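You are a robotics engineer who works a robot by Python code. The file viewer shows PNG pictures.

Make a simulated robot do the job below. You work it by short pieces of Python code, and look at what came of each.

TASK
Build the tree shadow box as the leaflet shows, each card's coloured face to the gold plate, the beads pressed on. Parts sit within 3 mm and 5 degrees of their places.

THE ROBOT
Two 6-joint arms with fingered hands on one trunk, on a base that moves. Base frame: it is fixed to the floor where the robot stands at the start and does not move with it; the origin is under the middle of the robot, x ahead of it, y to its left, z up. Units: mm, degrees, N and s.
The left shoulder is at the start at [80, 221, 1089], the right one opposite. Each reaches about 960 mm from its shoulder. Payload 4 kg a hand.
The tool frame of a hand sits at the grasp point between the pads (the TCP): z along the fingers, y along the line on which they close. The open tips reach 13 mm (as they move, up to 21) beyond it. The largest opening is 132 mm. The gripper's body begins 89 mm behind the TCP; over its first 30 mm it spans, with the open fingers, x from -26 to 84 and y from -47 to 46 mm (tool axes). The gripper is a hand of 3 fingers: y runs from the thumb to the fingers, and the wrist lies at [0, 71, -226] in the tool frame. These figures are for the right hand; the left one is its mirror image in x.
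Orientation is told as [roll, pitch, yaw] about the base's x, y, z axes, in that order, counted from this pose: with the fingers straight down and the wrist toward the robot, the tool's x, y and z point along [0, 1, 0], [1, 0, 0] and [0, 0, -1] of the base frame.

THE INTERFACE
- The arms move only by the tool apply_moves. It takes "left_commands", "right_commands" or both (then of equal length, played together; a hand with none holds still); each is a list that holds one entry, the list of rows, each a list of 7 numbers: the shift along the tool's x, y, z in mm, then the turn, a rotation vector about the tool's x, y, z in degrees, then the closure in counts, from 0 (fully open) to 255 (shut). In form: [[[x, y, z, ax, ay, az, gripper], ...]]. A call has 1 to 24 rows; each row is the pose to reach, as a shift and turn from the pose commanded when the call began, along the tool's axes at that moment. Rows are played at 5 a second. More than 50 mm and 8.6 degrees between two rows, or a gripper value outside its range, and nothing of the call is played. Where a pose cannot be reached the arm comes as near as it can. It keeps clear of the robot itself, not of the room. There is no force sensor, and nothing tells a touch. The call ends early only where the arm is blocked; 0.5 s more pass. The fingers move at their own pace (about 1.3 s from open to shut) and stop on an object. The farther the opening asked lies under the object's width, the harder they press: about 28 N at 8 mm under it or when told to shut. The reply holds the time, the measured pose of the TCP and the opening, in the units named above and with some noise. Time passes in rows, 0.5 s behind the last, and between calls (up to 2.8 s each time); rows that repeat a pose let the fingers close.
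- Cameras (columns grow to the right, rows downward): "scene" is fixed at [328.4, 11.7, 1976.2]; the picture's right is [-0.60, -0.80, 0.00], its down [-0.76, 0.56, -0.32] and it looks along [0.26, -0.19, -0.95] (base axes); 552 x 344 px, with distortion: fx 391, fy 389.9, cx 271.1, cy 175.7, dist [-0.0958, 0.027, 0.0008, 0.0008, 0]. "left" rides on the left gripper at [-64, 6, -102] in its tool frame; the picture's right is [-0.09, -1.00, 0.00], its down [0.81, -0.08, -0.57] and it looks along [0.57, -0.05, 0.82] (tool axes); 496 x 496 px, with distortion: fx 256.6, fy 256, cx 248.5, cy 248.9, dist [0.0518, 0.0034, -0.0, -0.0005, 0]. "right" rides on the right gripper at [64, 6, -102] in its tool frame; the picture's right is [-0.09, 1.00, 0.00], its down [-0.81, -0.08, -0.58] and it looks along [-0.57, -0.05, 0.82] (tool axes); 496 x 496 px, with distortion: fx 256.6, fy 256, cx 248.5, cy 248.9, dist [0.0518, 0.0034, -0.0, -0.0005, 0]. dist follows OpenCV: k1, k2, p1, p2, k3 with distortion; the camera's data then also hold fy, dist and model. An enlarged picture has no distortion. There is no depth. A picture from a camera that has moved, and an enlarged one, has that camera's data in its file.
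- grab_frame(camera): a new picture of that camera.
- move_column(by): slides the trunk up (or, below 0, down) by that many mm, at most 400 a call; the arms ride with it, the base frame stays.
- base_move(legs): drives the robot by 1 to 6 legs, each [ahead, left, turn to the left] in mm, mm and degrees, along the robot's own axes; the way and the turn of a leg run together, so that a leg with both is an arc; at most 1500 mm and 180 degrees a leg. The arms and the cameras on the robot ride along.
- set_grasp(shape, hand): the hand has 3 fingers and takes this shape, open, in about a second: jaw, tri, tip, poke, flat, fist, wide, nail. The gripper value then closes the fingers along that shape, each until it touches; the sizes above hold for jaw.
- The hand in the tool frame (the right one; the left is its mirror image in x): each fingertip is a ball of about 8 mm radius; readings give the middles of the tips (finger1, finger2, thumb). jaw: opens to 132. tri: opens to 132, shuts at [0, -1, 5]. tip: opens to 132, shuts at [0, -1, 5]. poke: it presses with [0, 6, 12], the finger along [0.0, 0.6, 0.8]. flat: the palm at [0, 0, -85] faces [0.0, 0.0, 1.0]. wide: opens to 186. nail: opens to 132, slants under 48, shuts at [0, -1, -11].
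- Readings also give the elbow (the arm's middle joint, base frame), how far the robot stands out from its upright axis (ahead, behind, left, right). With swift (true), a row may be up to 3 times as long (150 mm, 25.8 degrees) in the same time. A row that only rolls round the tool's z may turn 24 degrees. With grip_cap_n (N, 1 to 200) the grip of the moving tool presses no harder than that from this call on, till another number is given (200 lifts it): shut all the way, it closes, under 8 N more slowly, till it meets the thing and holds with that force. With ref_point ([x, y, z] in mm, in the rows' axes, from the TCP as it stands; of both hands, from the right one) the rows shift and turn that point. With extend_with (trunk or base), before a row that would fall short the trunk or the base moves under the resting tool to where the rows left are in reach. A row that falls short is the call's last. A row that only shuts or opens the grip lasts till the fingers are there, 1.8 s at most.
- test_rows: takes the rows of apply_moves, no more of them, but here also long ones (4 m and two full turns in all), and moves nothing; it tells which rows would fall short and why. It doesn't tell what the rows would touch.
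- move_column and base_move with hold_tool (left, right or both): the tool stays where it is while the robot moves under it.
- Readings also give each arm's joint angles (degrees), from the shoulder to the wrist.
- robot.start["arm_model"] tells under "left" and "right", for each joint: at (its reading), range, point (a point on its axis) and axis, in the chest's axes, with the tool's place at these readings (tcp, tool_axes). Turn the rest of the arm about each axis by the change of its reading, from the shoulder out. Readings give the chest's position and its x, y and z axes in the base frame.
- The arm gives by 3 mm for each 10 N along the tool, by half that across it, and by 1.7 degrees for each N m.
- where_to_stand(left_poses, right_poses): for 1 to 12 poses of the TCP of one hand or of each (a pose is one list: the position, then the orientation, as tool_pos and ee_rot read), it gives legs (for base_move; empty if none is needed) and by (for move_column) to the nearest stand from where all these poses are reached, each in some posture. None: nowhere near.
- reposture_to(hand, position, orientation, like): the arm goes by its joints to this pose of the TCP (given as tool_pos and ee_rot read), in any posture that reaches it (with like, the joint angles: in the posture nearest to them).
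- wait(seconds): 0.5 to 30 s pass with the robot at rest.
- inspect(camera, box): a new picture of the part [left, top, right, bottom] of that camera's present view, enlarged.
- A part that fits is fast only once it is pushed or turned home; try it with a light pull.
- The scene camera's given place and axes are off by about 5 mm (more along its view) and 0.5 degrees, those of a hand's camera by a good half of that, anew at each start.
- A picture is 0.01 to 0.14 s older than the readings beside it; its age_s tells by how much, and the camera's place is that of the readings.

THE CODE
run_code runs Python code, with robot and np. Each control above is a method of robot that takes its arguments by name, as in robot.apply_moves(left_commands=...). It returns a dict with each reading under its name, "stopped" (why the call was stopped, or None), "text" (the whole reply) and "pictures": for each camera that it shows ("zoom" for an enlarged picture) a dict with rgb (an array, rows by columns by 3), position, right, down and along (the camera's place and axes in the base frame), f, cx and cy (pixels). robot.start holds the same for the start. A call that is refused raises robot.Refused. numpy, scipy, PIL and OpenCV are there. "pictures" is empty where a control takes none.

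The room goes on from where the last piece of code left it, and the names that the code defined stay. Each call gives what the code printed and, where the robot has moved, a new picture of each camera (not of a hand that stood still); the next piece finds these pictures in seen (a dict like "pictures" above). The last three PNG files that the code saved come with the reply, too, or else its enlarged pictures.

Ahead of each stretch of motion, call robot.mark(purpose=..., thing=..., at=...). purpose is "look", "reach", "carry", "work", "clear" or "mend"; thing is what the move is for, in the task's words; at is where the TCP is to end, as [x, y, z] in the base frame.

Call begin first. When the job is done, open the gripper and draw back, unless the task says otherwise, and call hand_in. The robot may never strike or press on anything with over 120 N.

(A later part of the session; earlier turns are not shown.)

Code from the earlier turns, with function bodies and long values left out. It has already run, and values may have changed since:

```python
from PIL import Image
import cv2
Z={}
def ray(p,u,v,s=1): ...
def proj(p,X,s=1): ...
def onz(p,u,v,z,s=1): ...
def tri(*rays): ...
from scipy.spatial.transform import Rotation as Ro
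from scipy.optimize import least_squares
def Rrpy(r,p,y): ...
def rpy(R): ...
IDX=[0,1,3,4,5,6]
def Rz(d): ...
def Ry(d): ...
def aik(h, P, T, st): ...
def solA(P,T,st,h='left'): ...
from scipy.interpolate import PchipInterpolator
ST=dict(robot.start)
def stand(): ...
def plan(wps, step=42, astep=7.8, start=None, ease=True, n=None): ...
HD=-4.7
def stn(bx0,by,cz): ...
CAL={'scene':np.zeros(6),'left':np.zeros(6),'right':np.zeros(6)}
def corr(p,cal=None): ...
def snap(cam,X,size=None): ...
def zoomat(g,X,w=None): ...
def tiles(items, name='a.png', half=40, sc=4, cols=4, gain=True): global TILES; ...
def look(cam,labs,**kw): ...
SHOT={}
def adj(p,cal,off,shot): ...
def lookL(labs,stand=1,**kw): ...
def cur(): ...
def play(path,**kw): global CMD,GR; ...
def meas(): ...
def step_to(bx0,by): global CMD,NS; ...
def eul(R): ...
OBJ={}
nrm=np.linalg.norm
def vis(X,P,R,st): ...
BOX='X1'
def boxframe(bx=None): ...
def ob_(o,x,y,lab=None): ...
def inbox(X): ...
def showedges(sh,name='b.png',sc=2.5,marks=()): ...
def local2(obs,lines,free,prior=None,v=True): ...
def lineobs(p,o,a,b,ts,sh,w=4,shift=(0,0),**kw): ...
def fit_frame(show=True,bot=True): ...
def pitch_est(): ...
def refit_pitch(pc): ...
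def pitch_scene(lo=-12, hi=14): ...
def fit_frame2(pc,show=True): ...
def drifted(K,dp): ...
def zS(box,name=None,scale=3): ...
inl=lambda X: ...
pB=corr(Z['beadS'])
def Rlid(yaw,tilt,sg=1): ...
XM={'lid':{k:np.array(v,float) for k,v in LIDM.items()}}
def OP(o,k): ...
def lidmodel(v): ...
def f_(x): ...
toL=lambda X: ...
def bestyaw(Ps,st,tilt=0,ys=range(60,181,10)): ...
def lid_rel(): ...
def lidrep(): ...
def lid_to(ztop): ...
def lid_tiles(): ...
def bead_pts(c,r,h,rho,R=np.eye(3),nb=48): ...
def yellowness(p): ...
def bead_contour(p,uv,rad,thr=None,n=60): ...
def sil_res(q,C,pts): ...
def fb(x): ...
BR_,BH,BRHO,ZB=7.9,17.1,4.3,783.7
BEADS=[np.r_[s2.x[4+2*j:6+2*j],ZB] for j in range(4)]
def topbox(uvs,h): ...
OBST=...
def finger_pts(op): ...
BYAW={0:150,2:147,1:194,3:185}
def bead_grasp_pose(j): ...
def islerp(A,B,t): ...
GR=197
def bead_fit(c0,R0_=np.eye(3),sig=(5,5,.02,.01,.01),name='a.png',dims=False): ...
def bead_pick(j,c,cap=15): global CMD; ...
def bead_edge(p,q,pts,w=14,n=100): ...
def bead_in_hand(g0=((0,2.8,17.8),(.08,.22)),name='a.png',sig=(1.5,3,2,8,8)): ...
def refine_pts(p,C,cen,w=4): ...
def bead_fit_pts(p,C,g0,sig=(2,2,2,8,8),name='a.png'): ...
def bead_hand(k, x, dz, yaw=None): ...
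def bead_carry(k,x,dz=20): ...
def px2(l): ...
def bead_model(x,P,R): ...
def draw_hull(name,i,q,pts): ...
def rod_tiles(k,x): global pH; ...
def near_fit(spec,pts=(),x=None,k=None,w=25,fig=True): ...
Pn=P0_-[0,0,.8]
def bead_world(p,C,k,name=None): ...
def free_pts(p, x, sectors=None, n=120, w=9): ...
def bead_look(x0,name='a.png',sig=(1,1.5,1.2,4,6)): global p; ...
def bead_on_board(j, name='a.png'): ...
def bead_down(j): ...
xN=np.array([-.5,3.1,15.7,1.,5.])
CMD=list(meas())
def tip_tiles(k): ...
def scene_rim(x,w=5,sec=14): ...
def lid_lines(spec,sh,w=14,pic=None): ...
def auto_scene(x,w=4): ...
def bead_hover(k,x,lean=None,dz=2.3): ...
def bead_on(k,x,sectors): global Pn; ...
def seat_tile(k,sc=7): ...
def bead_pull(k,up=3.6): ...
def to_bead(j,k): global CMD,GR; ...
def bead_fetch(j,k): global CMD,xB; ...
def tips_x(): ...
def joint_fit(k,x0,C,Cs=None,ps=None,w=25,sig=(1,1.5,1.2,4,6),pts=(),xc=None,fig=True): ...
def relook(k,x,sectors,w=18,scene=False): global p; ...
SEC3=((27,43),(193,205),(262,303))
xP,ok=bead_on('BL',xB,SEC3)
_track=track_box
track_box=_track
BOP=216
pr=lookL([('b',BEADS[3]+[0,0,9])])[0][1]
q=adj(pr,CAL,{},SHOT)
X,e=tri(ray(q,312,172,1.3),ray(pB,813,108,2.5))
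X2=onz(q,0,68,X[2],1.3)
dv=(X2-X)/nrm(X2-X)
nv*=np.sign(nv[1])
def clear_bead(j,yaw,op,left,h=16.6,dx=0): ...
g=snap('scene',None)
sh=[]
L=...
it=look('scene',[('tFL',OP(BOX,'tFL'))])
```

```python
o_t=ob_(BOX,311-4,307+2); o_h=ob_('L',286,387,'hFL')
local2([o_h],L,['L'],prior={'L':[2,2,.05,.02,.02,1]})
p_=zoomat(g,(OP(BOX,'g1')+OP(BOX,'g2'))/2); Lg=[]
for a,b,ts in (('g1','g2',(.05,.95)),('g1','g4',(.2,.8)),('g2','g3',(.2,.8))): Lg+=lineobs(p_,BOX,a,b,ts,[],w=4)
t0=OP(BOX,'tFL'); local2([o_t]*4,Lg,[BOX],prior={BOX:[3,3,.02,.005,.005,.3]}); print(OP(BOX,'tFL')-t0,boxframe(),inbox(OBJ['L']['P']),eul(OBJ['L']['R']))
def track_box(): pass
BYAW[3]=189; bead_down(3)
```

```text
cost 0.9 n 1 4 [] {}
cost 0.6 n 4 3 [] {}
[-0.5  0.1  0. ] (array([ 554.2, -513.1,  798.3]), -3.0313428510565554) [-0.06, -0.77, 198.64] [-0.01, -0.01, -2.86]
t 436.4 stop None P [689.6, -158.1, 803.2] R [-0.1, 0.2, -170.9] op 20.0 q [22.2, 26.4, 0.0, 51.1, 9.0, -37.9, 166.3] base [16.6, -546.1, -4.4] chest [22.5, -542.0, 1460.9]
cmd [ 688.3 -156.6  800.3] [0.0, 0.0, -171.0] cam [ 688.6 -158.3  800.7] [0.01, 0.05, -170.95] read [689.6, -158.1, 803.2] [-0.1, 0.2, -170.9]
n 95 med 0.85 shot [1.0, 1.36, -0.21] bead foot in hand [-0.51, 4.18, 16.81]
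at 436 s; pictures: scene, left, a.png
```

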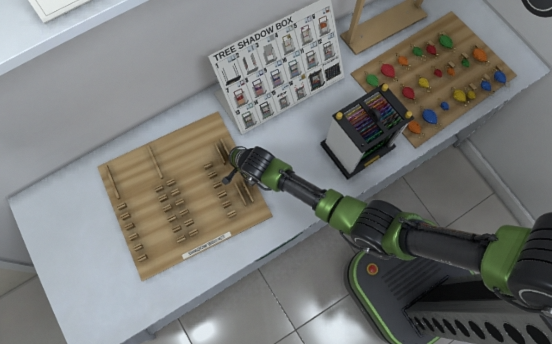

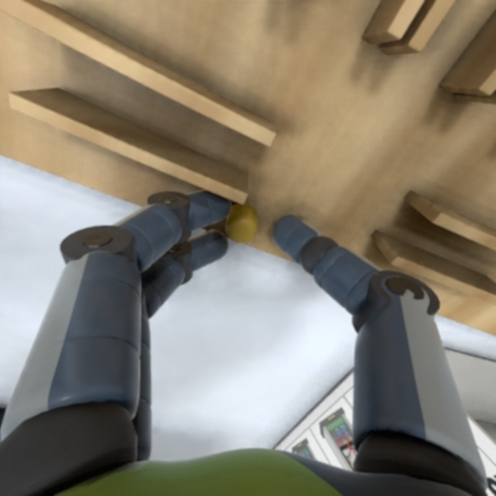

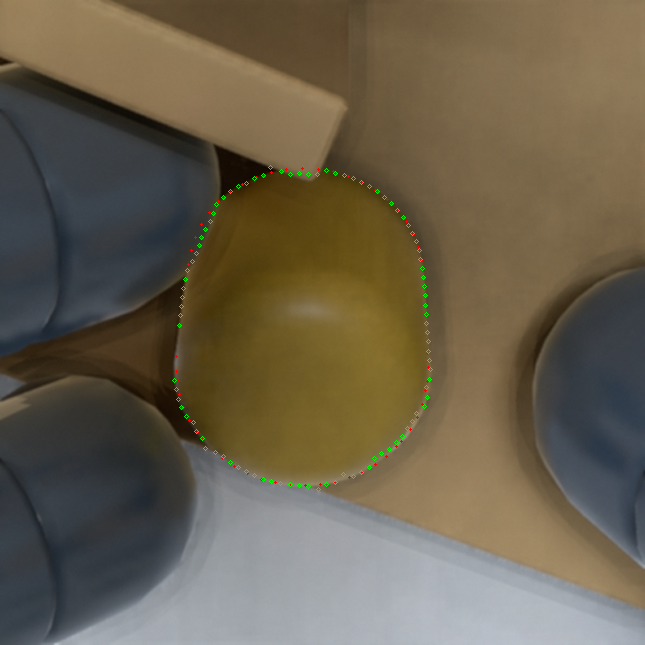

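```python
Pc=CMD[0]+CMD[1]@np.array([.6,1.1,0]); play([(Pc,CMD[1],BOP),(Pc,CMD[1],255)],grip_cap_n=15); print(ST['left_fingertips']); assert 3<ST['left_opening']<11
xB,C=bead_look(xN,name='c.png'); assert abs(xB[4])<18 and abs(xB[2]-15.7)<4
CMD=list(meas()); xN2=np.array([-.5,3.,15.5,1.5,6.]); bead_carry('FL',xN2); xB,C=bead_look(xB,name='a.png'); tip_tiles('FL')
g=snap('left',None); im=cv2.resize(g['rgb'][60:410,100:420],None,fx=2.6,fy=2.6,interpolation=cv2.INTER_CUBIC)
for l in XM['lid']:
    if l[0] in 'cu' or l[:2] in('bB','bF','iB','iF'):
        u_=(proj(corr(g),OP('L',l))[0]-[100,60]+.5)*2.6; cv2.circle(im,(int(u_[0]),int(u_[1])),2,(255,0,0),-1); cv2.putText(im,l,(int(u_[0])+3,int(u_[1])),0,.4,(0,255,255),1)
Image.fromarray(im).save('c.png')
```

```text
t 437.9 stop None P [689.0, -157.9, 804.8] R [-0.1, 0.2, -171.0] op 6.2 q [22.1, 26.1, 0.0, 51.7, 8.9, -38.2, 166.5] base [16.6, -546.1, -4.4] chest [22.5, -542.0, 1460.9]
[[-11.5, 10.2, 5.3], [11.9, 10.7, 5.1], [0.3, -9.9, 2.7]]
bead in hand [-0.16, 2.72, 16.97, -1.58, 4.66] sd [0.47, 0.13, 1.35, 2.55, 0.72] rms 2.88 n 27
13 4.5 [[640.0, -225.0, 954.0], [620.0, -250.0, 978.0], [597.0, -274.0, 1001.0], [571.0, -296.0, 1022.0], [545.0, -319.0, 1041.0], [523.0, -349.0, 1053.0], [514.0, -387.0, 1052.0], [510.0, -418.0, 1045.0], [510.0, -431.0, 1041.0]]
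t 441.6 stop None P [508.1, -433.0, 1040.7] R [1.4, -6.3, 136.7] op 0.1 q [-6.1, 5.8, 0.0, 122.6, 18.7, -98.9, 155.7] base [16.6, -546.1, -4.4] chest [21.0, -543.4, 1459.4]
cmd [ 510.1 -431.4 1041.2] [1.5, -6.0, 136.92] cam [ 507.9 -432.7 1039.5] [1.52, -6.37, 136.73] read [508.1, -433.0, 1040.7] [1.4, -6.3, 136.7]
[[-11.8, 2.5, 4.4], [12.5, 2.9, 3.4], [-0.1, -2.2, 1.9]]
bead in hand [-2.94, 0.96, 13.05, 2.12, 16.94] sd [0.68, 0.49, 2.21, 5.69, 2.97] rms 4.09 n 25
at 442 s; pictures: scene, left, a.png, b.png, c.png
```

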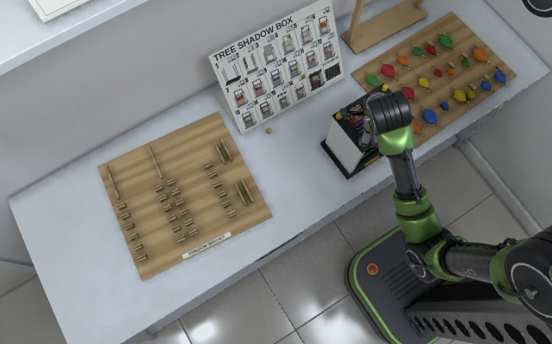

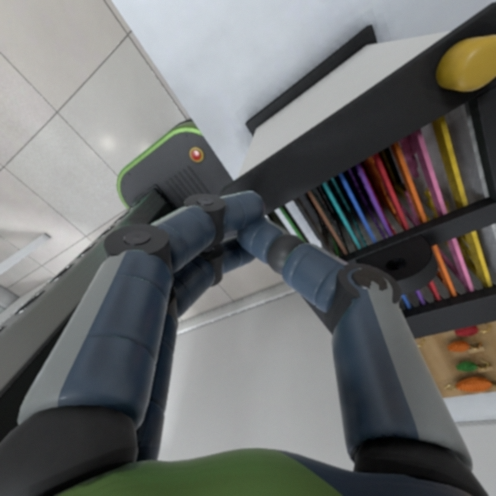

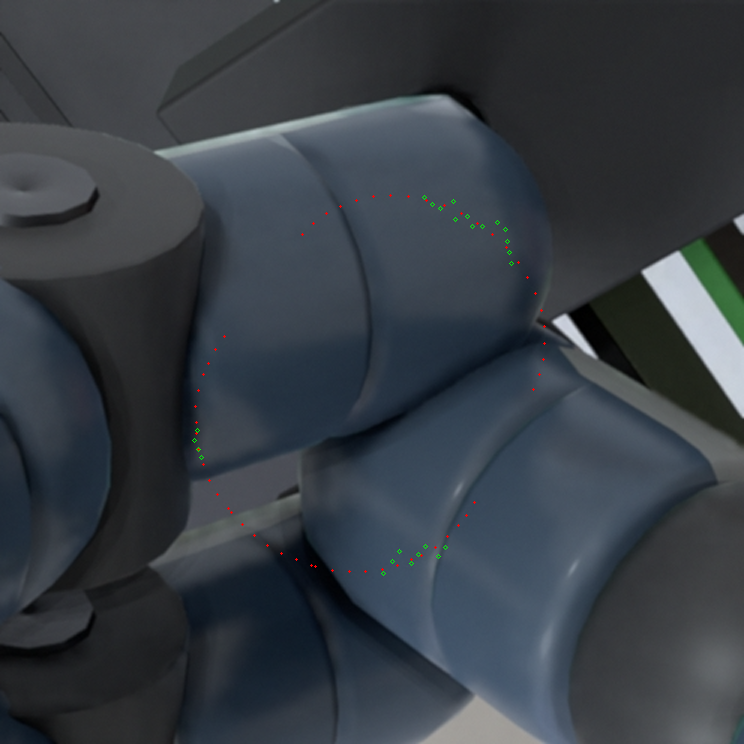

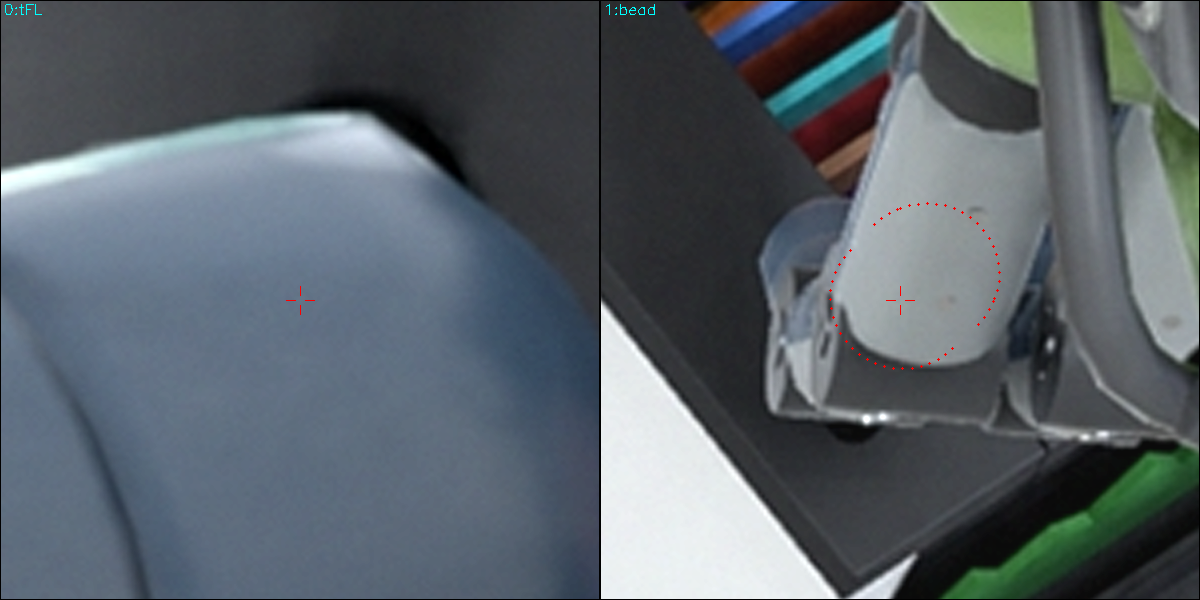

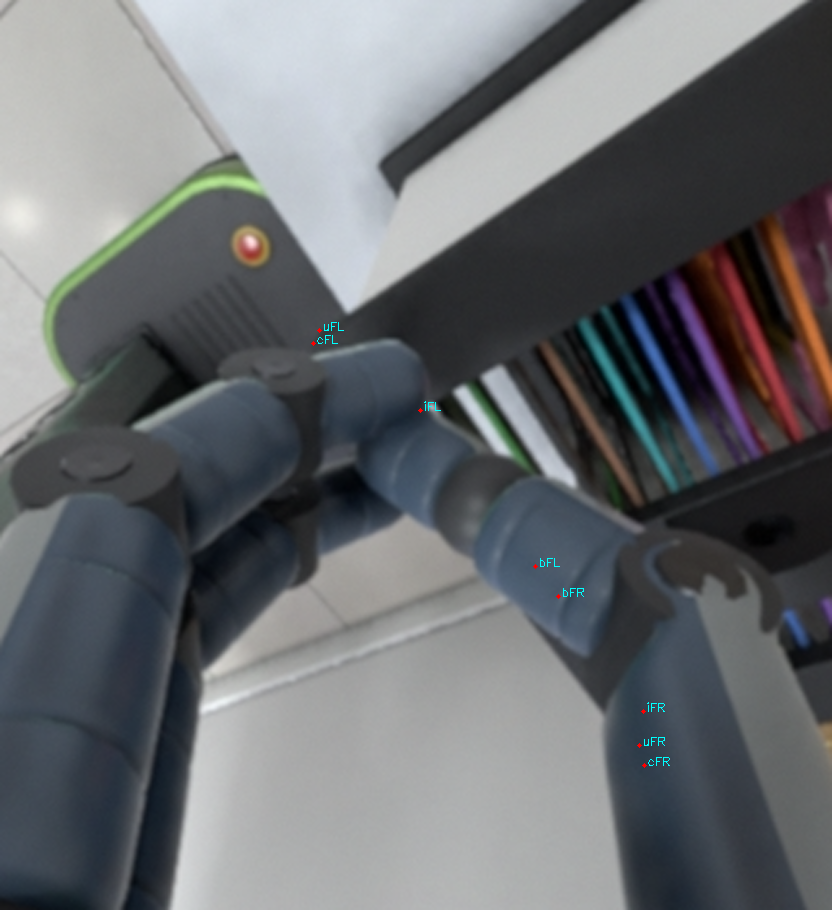

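```python
Z['fb']=zS([222,102,314,159],'b.png',2.5); p=Z['fb']; Xb=onz(corr(snap('scene',None)),268,131,786); print(Xb)
it=look('scene',[('bead',Xb)]); tiles(it,'a.png',half=35,sc=10,cols=1)
g=snap('left',None); print(proj(corr(g),Xb)); g2=snap('right',None); print(ST['time'])
```

```text
[ 773.5 -307.8  786. ]
[[ 614.3 -571.2]]
441.6
at 442 s; pictures: b.png, a.png
```

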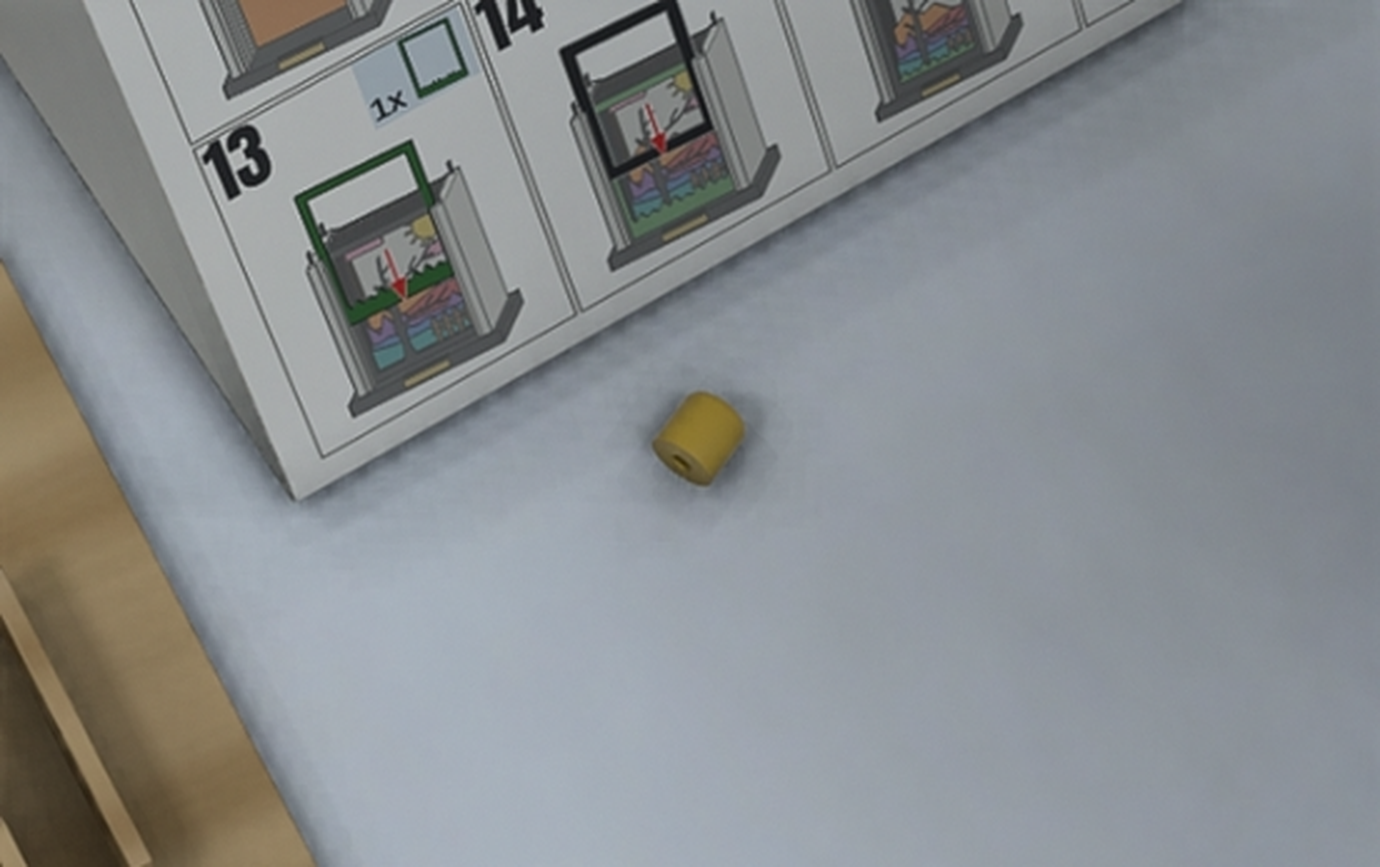

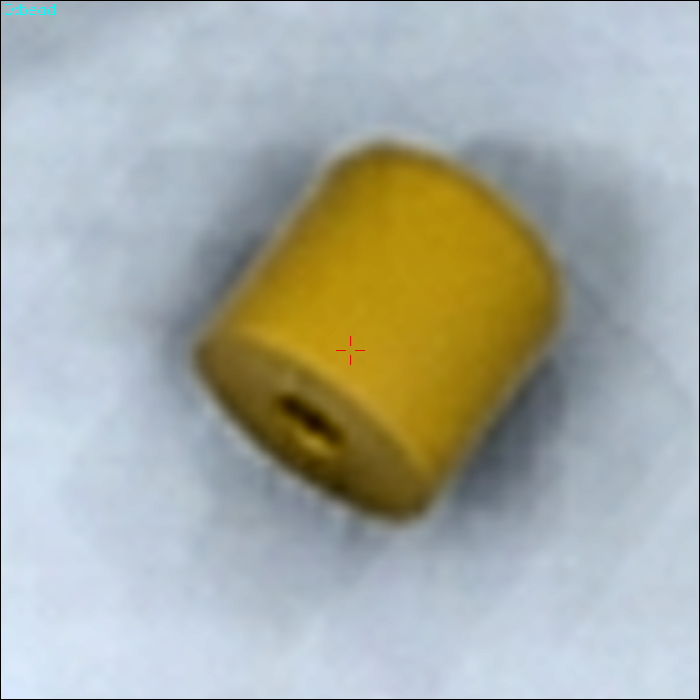

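```python
ZT=778.
def axisR(a):
    a=np.array(a,float)/nrm(a); ax=np.cross([0,0,1],a); s_=nrm(ax); return Ro.from_rotvec(ax/max(s_,1e-9)*np.arctan2(s_,a[2])).as_matrix()
def lying_pts(x,z=None):
    a=np.array([np.cos(np.radians(x[2])),np.sin(np.radians(x[2])),0]); return bead_pts(np.array([x[0],x[1],(ZT if z is None else z)+BR_])-a*BH/2,BR_,BH,BRHO,axisR(a))
def fit_lying(x0,name='a.png'):
    ps=look('scene',[('bead',np.array([x0[0],x0[1],ZT+8]))])[0][1]; q=corr(ps); x=np.array(x0,float)
    for rad in (15,15):
        C=bead_contour(ps,proj(q,np.array([x[0],x[1],ZT+8]))[0],rad); x=least_squares(lambda x:sil_res(q,C,lying_pts(x)),x,loss='soft_l1',f_scale=.5).x
    print('lying',x.round(2),'rms',sil_res(q,C,lying_pts(x)).std().round(2)); tiles([('bead',ps,np.array([x[0],x[1],ZT+8]))],name,half=30,sc=8,cols=1); draw_hull(name,0,q,lying_pts(x)); return x
xL=fit_lying([774,-309,-72])
pf=corr(Z['fb']); E1,E2=onz(pf,297,498,ZT,2.5),onz(pf,1180,2,ZT,2.5); print('leaflet foot',E1.round(1),E2.round(1),'x at bead',np.interp(xL[1],[E2[1],E1[1]],[E2[0],E1[0]]))
# finger outline in the tool frame, from the hand picture taken with the fingers open ~21 mm
g=snap('left',None); P,R=cur(); q=corr(g)
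def ontool(uv,xt):
    o,d_=ray(q,*uv); o=R.T@(o-P); d_=R.T@d_; return (o+d_*(xt-o[0])/d_[0]).round(1).tolist()
print('finger joints',ontool((205,203),-23),ontool((137,238),-24),'outer',ontool((104,240),-24),ontool((20,415),-22),'thumb',ontool((370,283),-12),ontool((397,285),-12),ontool((455,430),-10))
for cz in (1461,1520,1580):
  for bx,by in ((60,-540),(150,-540),(150,-420),(150,-660)):
    print(cz,bx,by,[(y,[round(solA(np.array([xL[0],xL[1],ZT+h]),Rrpy(0,0,y),stn(bx,by,cz))[0]) for h in(13,60)]) for y in(-7,5,18,108,223)])
```

```text
lying [ 773.5 -310.6  -72.7] rms 0.67
leaflet foot [ 818.5 -231.6  778. ] [ 798.  -466.3  778. ] x at bead 811.6309642753024
finger joints [-23.0, 18.9, -18.0] [-24.0, 33.3, -45.1] outer [-24.0, 40.8, -47.1] [-22.0, 34.2, -86.6] thumb [-12.0, -36.3, -43.3] [-12.0, -44.8, -43.3] [-10.0, -37.3, -81.7]
1461 60 -540 [(-7, [-50, -50]), (5, [-50, -50]), (18, [-50, -50]), (108, [-50, -50]), (223, [-50, -50])]
1461 150 -540 [(-7, [-50, -50]), (5, [-50, -50]), (18, [-50, -50]), (108, [13, 32]), (223, [31, 44])]
1461 150 -420 [(-7, [-50, -50]), (5, [-50, -50]), (18, [-50, -50]), (108, [22, 38]), (223, [27, 41])]
1461 150 -660 [(-7, [-50, -50]), (5, [-50, -50]), (18, [-50, -50]), (108, [-50, 9]), (223, [25, 37])]
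1520 60 -540 [(-7, [-50, -50]), (5, [-50, -50]), (18, [-50, -50]), (108, [-50, -50]), (223, [-50, -50])]
1520 150 -540 [(-7, [-50, -50]), (5, [-50, -50]), (18, [-50, -50]), (108, [-50, 3]), (223, [-50, 27])]
1520 150 -420 [(-7, [-50, -50]), (5, [-50, -50]), (18, [-50, -50]), (108, [-50, 17]), (223, [-50, 22])]
1520 150 -660 [(-7, [-50, -50]), (5, [-50, -50]), (18, [-50, -50]), (108, [-50, -50]), (223, [-50, 20])]
1580 60 -540 [(-7, [-50, -50]), (5, [-50, -50]), (18, [-50, -50]), (108, [-50, -50]), (223, [-50, -50])]
1580 150 -540 [(-7, [-50, -50]), (5, [-50, -50]), (18, [-50, -50]), (108, [-50, -50]), (223, [-50, -50])]
1580 150 -420 [(-7, [-50, -50]), (5, [-50, -50]), (18, [-50, -50]), (108, [-50, -50]), (223, [-50, -50])]
1580 150 -660 [(-7, [-50, -50]), (5, [-50, -50]), (18, [-50, -50]), (108, [-50, -50]), (223, [-50, -50])]
at 442 s; pictures: a.png
```

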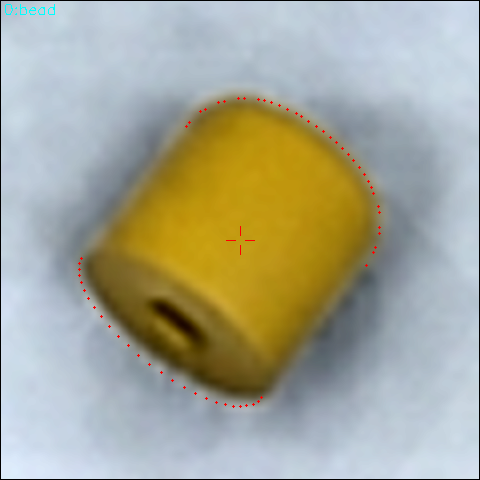

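```python
AL=np.radians(24)
def pinch_frame(sg): return np.array([-sg*np.cos(AL),np.sin(AL),0]),np.array([sg*np.sin(AL),np.cos(AL),0]),np.array([sg*6,0,4.5])
def pinch_pose(sg,c,az,el):
    # bead point c on the pinch line; bead axis at azimuth az, elevation el
    a_t,n_t,m_t=pinch_frame(sg); up_t=np.array([0,0,-1.]); Mt=np.array([a_t,up_t,np.cross(a_t,up_t)]).T
    Mw=Rz(az)@Ry(-el)@np.array([[1,0,0],[0,0,1],[0,-1,0.]]).T; R_=Mw@Mt.T
    return np.array(c)-R_@m_t,R_
cL=np.array([xL[0],xL[1],ZT+9.5]); print(rpy(pinch_pose(1,cL,xL[2],0)[1]),rpy(pinch_pose(-1,cL,xL[2],0)[1]),np.linalg.det(pinch_pose(1,cL,xL[2],0)[1]))
for sg in (1,-1):
  for cz in (1460,1400,1340,1280,1220):
    s_=f'sg {sg} cz {cz}'
    for bx,by in ((150,-660),(150,-540),(150,-420),(150,-300),(150,-150)):
        st=stn(bx,by,cz); m1=min(solA(*pinch_pose(sg,cL+[0,0,h],xL[2],0),st)[0] for h in(0,50))
        m2=max((round(solA(*pinch_pose(sg,[710,-300,ZT+12],az,62),st)[0]),az) for az in range(-90,60,15))
        s_+=f' [{by}: {round(m1)} {m2}]'
    print(s_)
```

```text
[ 0.   0.  -6.7] [   0.     0.  -138.7] 1.0
sg 1 cz 1460 [-660: -50 (53, 30)] [-540: -50 (57, 30)] [-420: -50 (57, 15)] [-300: -50 (53, 0)] [-150: -50 (39, -15)]
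sg 1 cz 1400 [-660: -50 (62, 45)] [-540: -50 (61, 45)] [-420: -50 (60, 30)] [-300: -50 (64, 15)] [-150: -50 (56, -15)]
sg 1 cz 1340 [-660: -50 (51, 45)] [-540: -14 (50, 45)] [-420: -13 (49, 30)] [-300: -50 (53, 15)] [-150: -50 (64, 0)]
sg 1 cz 1280 [-660: -17 (43, 15)] [-540: -24 (40, 45)] [-420: -24 (45, 45)] [-300: -17 (48, 30)] [-150: -50 (53, 15)]
sg 1 cz 1220 [-660: -26 (34, 15)] [-540: -33 (31, 45)] [-420: -33 (36, 45)] [-300: -26 (40, 30)] [-150: -50 (51, 15)]
sg -1 cz 1460 [-660: 25 (53, 0)] [-540: 31 (58, -15)] [-420: 26 (58, -30)] [-300: -50 (53, -45)] [-150: -50 (39, -60)]
sg -1 cz 1400 [-660: 29 (63, -15)] [-540: 41 (59, 0)] [-420: 41 (59, -45)] [-300: 29 (63, -60)] [-150: -50 (56, -60)]
sg -1 cz 1340 [-660: 25 (56, -30)] [-540: 37 (52, -45)] [-420: 33 (50, -60)] [-300: 29 (52, -60)] [-150: -50 (64, -75)]
sg -1 cz 1280 [-660: 22 (46, -30)] [-540: 30 (42, -45)] [-420: 25 (42, -60)] [-300: 22 (47, -75)] [-150: 22 (53, -75)]
sg -1 cz 1220 [-660: 19 (44, -45)] [-540: 23 (40, -60)] [-420: 18 (40, -75)] [-300: 16 (39, -75)] [-150: 18 (51, -90)]
at 442 s; pictures: none, as the robot has not moved
```

```python
tFL=OP(BOX,'tFL')
for cz in (1460,1400):
  for bx,by in ((150,-540),(120,-520),(150,-440),(60,-540),(0,-540)):
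    st=stn(bx,by,cz); m1=min(solA(*pinch_pose(-1,cL+[0,0,h],xL[2],0),st)[0] for h in(-2,50))
    print(cz,bx,by,'pick',round(m1),'rod',[(az,round(min(solA(*pinch_pose(-1,tFL+[0,0,h],az,90),st)[0] for h in(2,35)))) for az in (-75,-60,-45,-30,-15,0,15)],'top',[(y,round(min(solA(tFL+[0,0,h],Rrpy(0,-3,y),st)[0] for h in(2,35)))) for y in(-170,-160,-150,-135,-120)])
st=stn(150,-540,1461)
for az in(-60,-30,0): m_,q_,el_=solA(*pinch_pose(-1,tFL+[0,0,20],az,90),st); print(az,m_,None if q_ is None else q_.round(),el_)
print(solA(*pinch_pose(-1,cL,xL[2],0),st)); print(robot.start['arm_model']['left']['range'])
```

```text
1460 150 -540 pick 30 rod [(-75, 13), (-60, 13), (-45, 15), (-30, 20), (-15, 23), (0, 13), (15, -3)] top [(-170, 9), (-160, 10), (-150, 11), (-135, 3), (-120, -5)]
1460 120 -520 pick 15 rod [(-75, 16), (-60, 19), (-45, 23), (-30, 23), (-15, 25), (0, 17), (15, 0)] top [(-170, 15), (-160, 15), (-150, 10), (-135, 3), (-120, -4)]
1460 150 -440 pick 27 rod [(-75, 19), (-60, 23), (-45, 23), (-30, 25), (-15, 19), (0, 1), (15, -12)] top [(-170, 13), (-160, 9), (-150, 4), (-135, -4), (-120, -12)]
1460 60 -540 pick -50 rod [(-75, 19), (-60, 25), (-45, 28), (-30, 26), (-15, 28), (0, 32), (15, 12)] top [(-170, 14), (-160, 18), (-150, 14), (-135, 8), (-120, 1)]
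1460 0 -540 pick -50 rod [(-75, 21), (-60, 29), (-45, 34), (-30, 31), (-15, 33), (0, 37), (15, 20)] top [(-170, 13), (-160, 21), (-150, 18), (-135, 12), (-120, 5)]
1400 150 -540 pick 41 rod [(-75, 20), (-60, 14), (-45, 11), (-30, 10), (-15, 12), (0, 10), (15, -6)] top [(-170, 4), (-160, 4), (-150, 0), (-135, -6), (-120, -13)]
1400 120 -520 pick 37 rod [(-75, 22), (-60, 16), (-45, 12), (-30, 12), (-15, 15), (0, 14), (15, -2)] top [(-170, 7), (-160, 4), (-150, 1), (-135, -5), (-120, -12)]
1400 150 -440 pick 42 rod [(-75, 16), (-60, 13), (-45, 12), (-30, 15), (-15, 16), (0, -1), (15, -14)] top [(-170, 3), (-160, -1), (-150, -5), (-135, -11), (-120, -18)]
1400 60 -540 pick -50 rod [(-75, 30), (-60, 22), (-45, 18), (-30, 16), (-15, 17), (0, 22), (15, 10)] top [(-170, 11), (-160, 8), (-150, 5), (-135, 0), (-120, -7)]
1400 0 -540 pick -50 rod [(-75, 32), (-60, 30), (-45, 24), (-30, 22), (-15, 23), (0, 27), (15, 17)] top [(-170, 10), (-160, 12), (-150, 9), (-135, 4), (-120, -2)]
-60 16.44118344005173 [  31.  -35.    0.  119.   75.  -48. -156.] [  35.5 -407.  1132.8]
-30 20.358865751482845 [-24. -46.   0. 123. -81. -35.  19.] [  -9.3 -210.6 1171.1]
0 13.374771931858149 [ -61.  -31.    0.  117.  -74. -102.   26.] [ 136.2 -181.7 1119.2]
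(np.float64(30.752786180502042), array([   0.8,   26.8,    0. ,   47.9,  -36.6,  -50.2, -117. ]), array([ 405.1, -339.9, 1143.9]))
[[-107.0, 107.0], [-66.0, 124.0], [0.0, 0.0], [2.0, 147.0], [-164.0, 164.0], [-115.0, 115.0], [-172.0, 172.0]]
at 442 s; pictures: none, as the robot has not moved
```

```python
def trace(path,st,q0=None,v=False):
    q=np.array(ST['left_joint angles']) if q0 is None else np.array(q0); ms=[]; J=[]
    for P_,R_,g_ in path:
        o=[x for x in aik('left',P_,R_,st) if x[1] is not None]
        if not o: return -50,0,None
        m_,q2,el_=min(o,key=lambda x:abs(x[1]-q).max()); J.append(abs(q2-q).max()); q=q2; ms.append(m_)
        if v: print(np.round(P_),round(m_),q[IDX].round(),el_.round())
    return round(min(ms),1),round(max(J)),q
stP=stn(150,-540,1461); qP=solA(*pinch_pose(-1,cL,xL[2],0),stP)[1]
for bxF,byF in ((0,-600),(-60,-600),(0,-680),(-60,-680),(-60,-540)):
  for az in (-25,-12,0):
    stF=stn(bxF,byF,1461); dl=np.array([stP[0]-stF[0],stP[1]-stF[1],0]); cM=tFL+[-15,20,95]+dl
    w=[(*pinch_pose(-1,cL+[0,0,25],xL[2],0),255),(*pinch_pose(-1,(cL+cM)/2+[-10,0,0],(xL[2]+az)/2,42),255),(*pinch_pose(-1,cM,az,90),255)]
    path=plan(w,35,7,start=pinch_pose(-1,cL,xL[2],0)); m1,j1,q1=trace(path,stP,qP)
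    if q1 is None: print(bxF,byF,az,'no'); continue
    path2=plan([(*pinch_pose(-1,tFL+[0,0,1],az,90),255)],20,7,start=pinch_pose(-1,tFL+[-15,20,95],az,90)); m2,j2,q2=trace(path2,stF,q1)
    print(bxF,byF,az,cM.round(),len(path),m1,j1,'rod',m2,j2,None if q2 is None else q2[IDX].round(),vis(tFL+[0,0,15],*pinch_pose(-1,tFL+[0,0,15],az,90),stF))
```

```text
0 -600 -25 [ 647. -348. 1101.] 17 19.8 11 rod 21.3 7 [  4. -24. 110. -47. -17. -22.] 77
0 -600 -12 [ 647. -348. 1101.] 18 19.7 14 rod 21.2 4 [ -9. -23. 109. -71. -41.   6.] 81
0 -600 0 [ 647. -348. 1101.] 19 21.8 12 rod 23.4 3 [-20. -19. 107. -74. -62.  14.] 84
-60 -600 -25 [ 707. -348. 1101.] 17 26.7 10 rod 28.1 6 [  4. -14. 103. -42. -19. -27.] 77
-60 -600 -12 [ 707. -348. 1101.] 18 26.5 13 rod 27.9 4 [ -6. -14. 103. -67. -39.   2.] 81
-60 -600 0 [ 707. -348. 1101.] 19 28.3 11 rod 30.3 3 [-15. -11. 100. -73. -58.  11.] 84
0 -680 -25 [ 653. -268. 1101.] 17 22.7 10 rod 24.1 3 [ 24. -21. 108.  26. -14. -99.] 77
0 -680 -12 [ 653. -268. 1101.] 18 20.5 11 rod 22.0 6 [ 11. -23. 109. -58. -22. -10.] 81
0 -680 0 [ 653. -268. 1101.] 19 20.9 13 rod 22.4 4 [ -1. -22. 108. -72. -44.   8.] 84
-60 -680 -25 [ 713. -268. 1101.] 17 29.6 10 rod 31.0 3 [ 20. -12. 101.  10. -14. -82.] 77
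-60 -680 -12 [ 713. -268. 1101.] 18 27.5 11 rod 28.8 6 [ 10. -14. 102. -55. -25. -13.] 81
-60 -680 0 [ 713. -268. 1101.] 19 28.0 12 rod 29.4 4 [  0. -13. 101. -69. -44.   5.] 84
-60 -540 -25 [ 702. -408. 1101.] 17 26.4 13 rod 27.8 5 [ -8. -14. 103. -60. -28.  -8.] 77
-60 -540 -12 [ 702. -408. 1101.] 18 27.5 12 rod 29.2 3 [-18. -12. 101. -71. -49.   7.] 81
-60 -540 0 [ 702. -408. 1101.] 19 29.7 11 rod 32.9 3 [-25.  -8.  97. -74. -68.  14.] 84
at 442 s; pictures: none, as the robot has not moved
```

```python
CMD=list(meas()); P0,R0_=CMD; st=stand(); b=ST['robot x, y, heading']; dl=np.array([145+.08*-540-b[0],-540-b[1],0]); print(dl)
Pg,Rg=pinch_pose(-1,cL,xL[2],0); E=Pg+[0,0,62]-dl; psi0=137.; psi1=-138.7; best=None
def unwind(tilt,Pm,N=37,wd=95):
    fP=PchipInterpolator([0,.22,.6,1],[P0,np.array([P0[0]*.5+Pm[0]*.5,-335,1050]),Pm,E]); w=np.ones(N); w[0]=.5; w[-1]=.4; w[-2]=.8; out=[]
    for t in np.cumsum(w)/w.sum():
        ps=psi0+(psi1-psi0)*t; tl=tilt*np.sin(np.pi*t)**2; R_=Ry(-tl)@Rrpy(0,0,ps)
        R_=islerp(np.eye(3),R0_@Rrpy(0,0,psi0).T,max(0,1-t*5))@R_; out.append((fP(t),R_,255+(208-255)*min(1,t*3)))
    return out
for tilt in (25,32,40):
  for Pm in ([640,-290,960],[680,-290,960],[700,-290,930]):
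    path=unwind(tilt,np.array(Pm,float)); m_,j_,q_=trace(path,st); stp=max(np.degrees(Ro.from_matrix(a[1].T@b_[1]).magnitude()) for a,b_ in zip(path,path[1:])); print(tilt,Pm,m_,j_,round(stp,2))
    if stp<8.55 and (best is None or min(m_,9)>best[0]): best=(min(m_,9),path)
path=best[1]; trace(path[::4],st,v=True)
```

```text
[85.2  6.1  0. ]
25 [640, -290, 960] -18.9 11 8.12
25 [680, -290, 960] -16.4 10 8.12
25 [700, -290, 930] -13.6 10 8.12
32 [640, -290, 960] -14.2 10 8.3
32 [680, -290, 960] -12.1 10 8.3
32 [700, -290, 930] -9.9 10 8.3
40 [640, -290, 960] -8.9 10 8.54
40 [680, -290, 960] -7.3 10 8.54
40 [700, -290, 930] -5.7 10 8.54
[ 515. -425. 1042.] 15 [  -4.    7.  121.   22. -100.  151.] [ 198. -342. 1092.]
[ 568. -366. 1049.] 6 [   8.   13.  113.   41. -109.  117.] [ 240. -321. 1104.]
[ 610. -331. 1049.] -3 [  13.   17.  107.   44. -118.   80.] [ 258. -308. 1111.]
[ 649. -312. 1024.] -5 [  12.   17.  102.   28. -120.   40.] [ 261. -309. 1112.]
[ 682. -297.  979.] 4 [  10.   17.   94.    7. -111.    5.] [ 260. -316. 1112.]
[ 699. -290.  937.] 13 [   6.   19.   84.  -14. -102.  -21.] [ 271. -325. 1116.]
[ 700. -291.  910.] 18 [  2.  22.  75. -31. -97. -46.] [ 289. -335. 1125.]
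[ 699. -297.  887.] 28 [  0.  25.  66. -40. -87. -73.] [ 311. -343. 1138.]
[ 696. -308.  867.] 42 [  -0.   26.   61.  -40.  -73. -102.] [ 316. -345. 1141.]
[ 692. -321.  854.] 47 [   0.   24.   64.  -32.  -61. -125.] [ 300. -343. 1131.]
at 442 s; pictures: none, as the robot has not moved
```

```python
def unwind(tilt,Pm,t1,t2,pw,N=38):
    fP=PchipInterpolator([0,t1,t2,1],[P0,np.array([P0[0]*.55+Pm[0]*.45,-325,1040]),Pm,E]); w=np.ones(N); w[0]=.5; w[-1]=.4; w[-2]=.8; out=[]
    for t in np.cumsum(w)/w.sum():
        ps=psi0+(psi1-psi0)*t; tl=tilt*max(np.sin(np.pi*min(t,1)**pw),0)**2; R_=Ry(-tl)@Rrpy(0,0,ps)
        R_=islerp(np.eye(3),R0_@Rrpy(0,0,psi0).T,max(0,1-t*5))@R_; out.append((fP(t),R_,255+(208-255)*min(1,t*3)))
    return out
best=None
for tilt in (25,32,38):
  for Pm in ([680,-290,900],[700,-295,880]):
    for t1,t2 in ((.1,.28),(.12,.35)):
      for pw in (1,.8):
        path=unwind(tilt,np.array(Pm,float),t1,t2,pw); m_,j_,q_=trace(path,st); stp=max(np.degrees(Ro.from_matrix(a[1].T@b_[1]).magnitude()) for a,b_ in zip(path,path[1:])); ds=max(nrm(a[0]-b_[0]) for a,b_ in zip(path,path[1:]))
        if stp<8.55 and ds<48 and (best is None or min(m_,8)-.05*tilt>best[0]): best=(min(m_,8)-.05*tilt,path,(tilt,Pm,t1,t2,pw,m_,j_,stp,ds))
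print(best[2]); path=best[1]; trace(path[::3],st,v=True)
# nearest approach of fingertips, camera and hand body to the box, the table and the leaflet
cb,yb=boxframe()
def room(P_,R_):
    pts=[([0,25,5],10),([0,-25,4],10),([-70,6,-105],20),([0,45,-45],14),([0,-45,-45],14),([0,0,-115],50),([0,40,-170],50),([0,71,-226],62)]; o=[]
    for q_,r_ in pts:
        X=P_+R_@np.array(q_,float); Y=Rz(-yb)@(X-cb); dbox=nrm(np.maximum([abs(Y[0])-72,abs(Y[1])-96,X[2]-1016],0))
        dleaf=((811.6+(X[1]+310)*.087+(X[2]-778)*.51)-X[0])*.89 if X[2]<1100 and X[1]<-200 else 999
        o.append([dbox-r_,X[2]-ZT-r_,dleaf-r_])
    return np.min(o,0)
print(np.min([room(*p_[:2]) for p_ in path],0))
```

```text
(25, [700, -295, 880], 0.1, 0.28, 0.8, np.float64(8.3), 13, np.float64(8.088883232752675), np.float64(44.8461113060077))
[ 521. -414. 1040.] 15 [  -2.    7.  120.   23. -100.  150.] [ 201. -339. 1093.]
[ 591. -327. 1040.] 9 [  12.   16.  107.   39. -106.  119.] [ 254. -310. 1110.]
[ 654. -305.  979.] 11 [  15.   21.   89.   42. -104.   86.] [ 280. -298. 1122.]
[ 698. -295.  888.] 18 [ 15.  27.  64.  36. -97.  52.] [ 314. -293. 1141.]
[ 700. -295.  875.] 15 [  13.   27.   62.   25. -100.   31.] [ 319. -298. 1144.]
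[ 700. -295.  870.] 12 [  10.   28.   60.   12. -103.   13.] [ 325. -307. 1148.]
[ 700. -296.  865.] 11 [   8.   30.   57.   -2. -104.   -5.] [ 335. -317. 1154.]
[ 699. -297.  861.] 13 [   5.   32.   53.  -16. -102.  -23.] [ 346. -328. 1162.]
[ 699. -299.  858.] 17 [  2.  33.  49. -28. -98. -41.] [ 354. -338. 1168.]
[ 698. -302.  856.] 23 [  0.  34.  48. -37. -92. -60.] [ 354. -345. 1168.]
[ 697. -307.  855.] 32 [ -1.  32.  51. -41. -83. -80.] [ 343. -349. 1160.]
[ 695. -313.  854.] 40 [  -1.   28.   57.  -40.  -73. -101.] [ 324. -347. 1147.]
[ 693. -320.  854.] 46 [   0.   24.   63.  -33.  -62. -122.] [ 303. -343. 1133.]
[  7.7  61.  108.7]
at 442 s; pictures: none, as the robot has not moved
```

```python
import inspect as _ins
x_=fit_lying(xL,'a.png')
Image.fromarray(robot.grab_frame(camera='scene')['pictures']['scene']['rgb']).resize((1104,688),Image.LANCZOS).save('b.png')
Image.fromarray(robot.grab_frame(camera='left')['pictures']['left']['rgb']).resize((992,992),Image.LANCZOS).save('c.png')
print(AL, np.degrees(AL), GR, ST['left_opening'])
for p_ in path[::3]+[path[-1]]: print(p_[0].round(),np.round(rpy(p_[1])),round(p_[2]),room(p_[0],p_[1]).round())
```

```text
lying [ 773.6 -310.5  -72. ] rms 0.77
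0.4188790204786391 24.000000000000004 255.0 0.1
[ 521. -414. 1040.] [  2.  -6. 133.] 253 [  8. 246. 340.]
[ 591. -327. 1040.] [ -3.  -1. 111.] 242 [ 62. 247. 292.]
[ 654. -305.  979.] [-12.  -1.  88.] 230 [ 58. 186. 218.]
[ 698. -295.  888.] [-18.  -8.  67.] 219 [ 77.  92. 133.]
[ 700. -295.  875.] [-17. -17.  46.] 208 [ 78.  76. 120.]
[ 700. -295.  870.] [ -9. -23.  22.] 208 [ 61.  68. 114.]
[ 700. -296.  865.] [  1. -24.  -2.] 208 [ 43.  63. 110.]
[ 699. -297.  861.] [  8. -18. -26.] 208 [ 39.  62. 109.]
[ 699. -299.  858.] [ 11. -10. -48.] 208 [ 50.  62. 110.]
[ 698. -302.  856.] [  9.  -3. -70.] 208 [ 40.  63. 116.]
[ 697. -307.  855.] [  4.   0. -92.] 208 [ 28.  62. 124.]
[ 695. -313.  854.] [   1.    1. -115.] 208 [ 21.  61. 119.]
[ 693. -320.  854.] [   0.    0. -136.] 208 [ 21.  61. 113.]
[ 692. -321.  854.] [   0.    0. -139.] 208 [ 21.  61. 113.]
at 442 s; pictures: a.png, b.png, c.png
```

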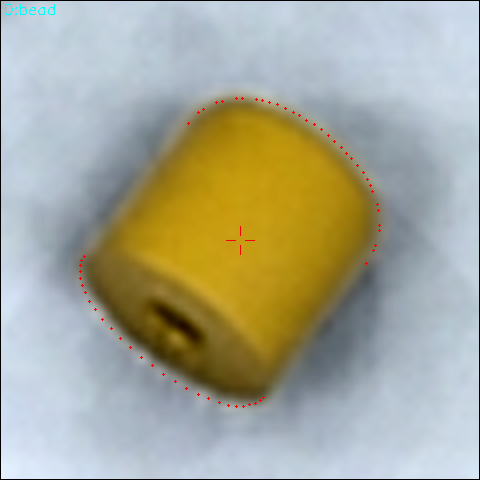

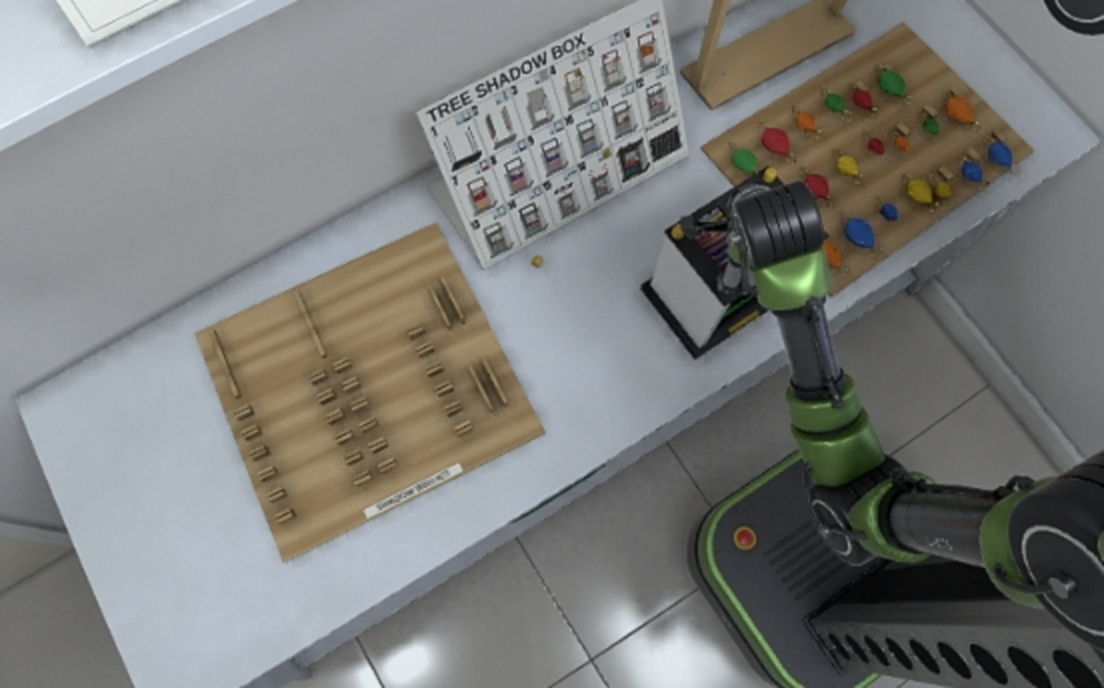

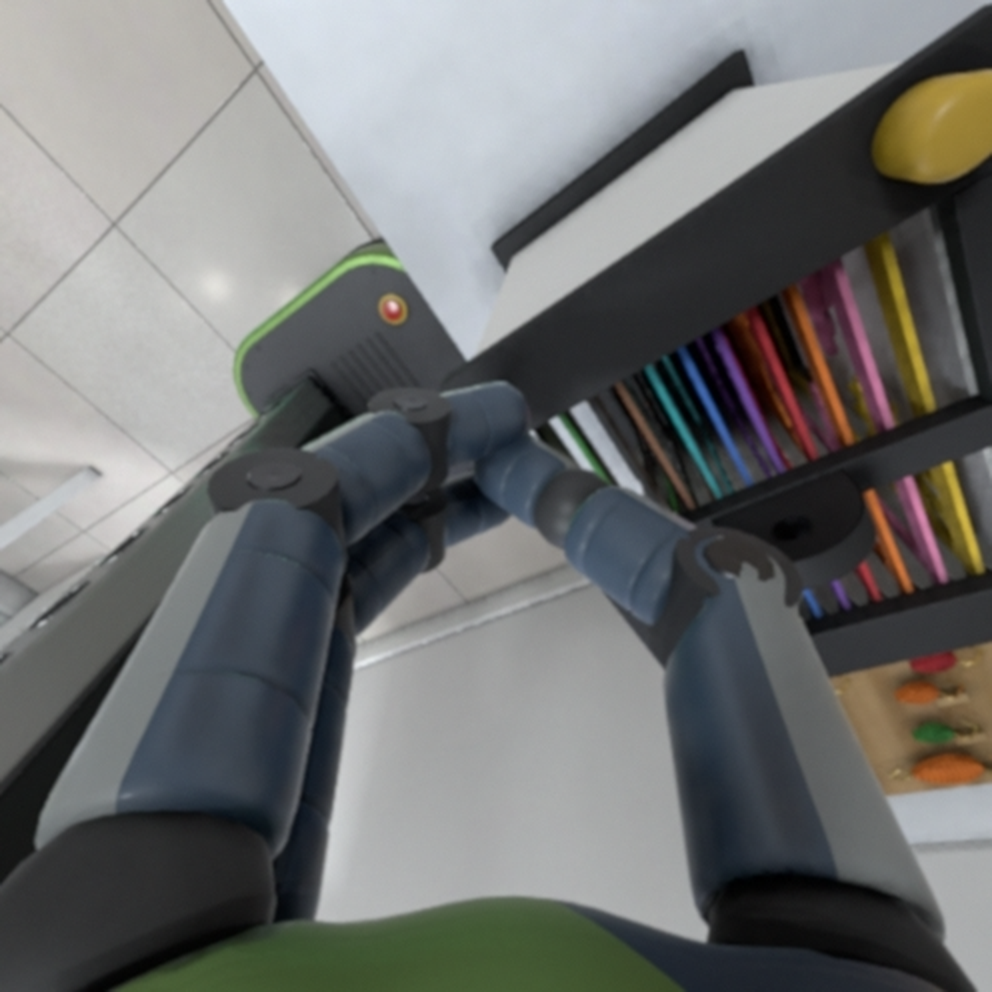

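```python
print([ (k,ST[k]) for k in ST if 'tip' in k.lower() or 'grasp' in k.lower() or 'shape' in k.lower()])
print('CMD',CMD[0].round(1),np.round(rpy(CMD[1]),1),'meas',meas()[0].round(1))
print(trace(path,stand()))
robot.mark(purpose='mend',thing='gold bead',at=[float(v) for v in path[-1][0]])
r=play(path)
```

```text
[('left_shape', 'jaw'), ('left_fingertips', [[-11.8, 2.5, 4.4], [12.5, 2.9, 3.4], [-0.1, -2.2, 1.9]]), ('right_shape', 'jaw'), ('right_fingertips', [[11.4, 73.9, 4.6], [-11.8, 73.8, 4.9], [0.3, -74.9, 3.9]])]
CMD [ 508.  -432.9 1040.1] [  1.5  -6.3 136.7] meas [ 508.  -432.9 1040.1]
(np.float64(8.3), 13, array([   0.2,   23.6,    0. ,   64. ,  -31.7,  -61.1, -125.4]))
t 446.0 stop None P [701.7, -295.2, 863.6] R [0.9, -23.5, -2.0] op 23.5 q [7.8, 29.7, 0.0, 57.9, -2.3, -103.8, -5.0] base [16.6, -546.1, -4.4] chest [20.9, -542.3, 1460.0]
t 450.2 stop None P [692.6, -321.8, 852.9] R [0.0, 0.1, -138.4] op 23.5 q [0.2, 23.4, 0.0, 64.5, -31.8, -61.5, -125.2] base [16.6, -546.1, -4.4] chest [20.7, -542.4, 1460.0]
at 450 s; pictures: scene, left
```

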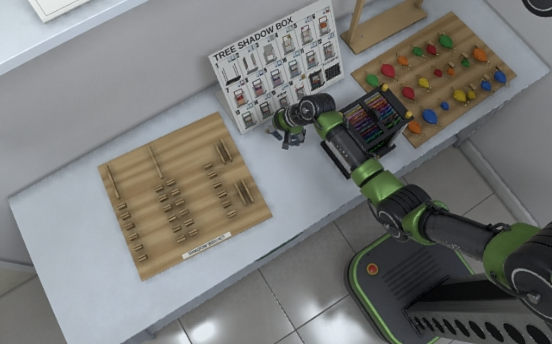

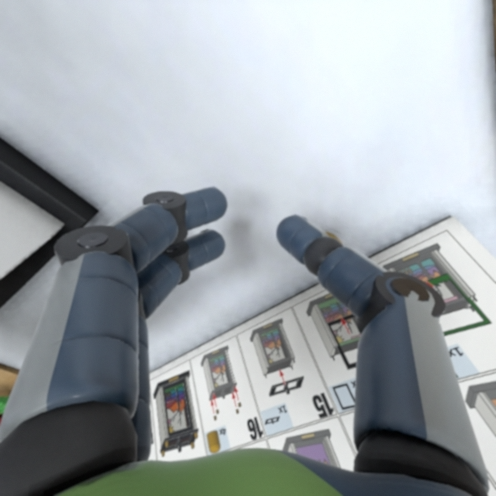

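```python
xL=x_.copy(); cL=np.array([xL[0],xL[1],ZT+9.5])
aL=np.array([np.cos(np.radians(xL[2])),np.sin(np.radians(xL[2])),0])
Pg,Rg=pinch_pose(-1,cL+aL*1.7,xL[2],0); print(Pg.round(1),np.round(rpy(Rg),1),room(Pg,Rg).round(1))
b0=np.array(ST['robot x, y, heading']); st1=stn(145,-540,1461); dxy=np.array([st1[0]-b0[0],st1[1]-b0[1],0]); print(dxy,HD)
P1=meas()[0]+dxy; print(P1.round(1),room(P1,meas()[1]).round(1),solA(Pg,Rg,st1)[0],solA(Pg+[0,0,25],Rg,st1)[0])
print(ST.keys())
print({k:ST[k] for k in ST if 'out' in k or 'elbow' in k or 'reach' in k})
```

```text
[ 778.1 -316.6  792. ] [   0.    0. -138.] [48.1 -1.   8.6]
[85.2  6.1  0. ] -4.7
[ 778.  -315.3  852.6] [64.9 59.6 36.2] 28.108713907246653 36.013471032009
dict_keys(['stopped', 'text', 'time', 'left_tool_pos', 'left_ee_rot', 'left_opening', 'left_shape', 'left_fingertips', 'left_joint angles', 'left_elbow', 'right_tool_pos', 'right_ee_rot', 'right_opening', 'right_shape', 'right_fingertips', 'right_joint angles', 'right_elbow', 'trunk travel left (down, up)', 'robot x, y, heading', 'stands out', 'chest position', 'chest axes', 'pictures', 'arm_model', "left joints allow a turn about the tool's z of"])
{'left_elbow': [298.9, -341.4, 1132.8], 'right_elbow': [447.3, -783.7, 1414.1], 'stands out': [709.0, 290.0, 338.0, 295.0], "left joints allow a turn about the tool's z of": [30.0, -70.0]}
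at 450 s; pictures: none, as the robot has not moved
```

```python
robot.mark(purpose='mend',thing='gold bead',at=[778.,-315.,853.])
r=step_to(145,-540); CMD=list(meas()); print(CMD[0].round(1),np.round(rpy(CMD[1]),1))
it=lookL([('bead',np.array([xL[0],xL[1],ZT+8]))]); pb=it[0][1]; qb=corr(pb)
tiles(it,'a.png',half=30,sc=8,cols=1); draw_hull('a.png',0,qb,lying_pts(xL))
```

```text
t 452.2 stop None P [774.7, -315.5, 854.3] R [0.1, 0.1, -138.4] op 23.6 q [0.2, 23.3, 0.0, 64.7, -31.7, -61.6, -125.2] base [102.1, -538.8, -4.6] chest [104.4, -536.7, 1461.8]
[ 775.4 -314.8  854. ] [   0.1    0.1 -138.3]
at 452 s; pictures: scene, right, left, a.png
```

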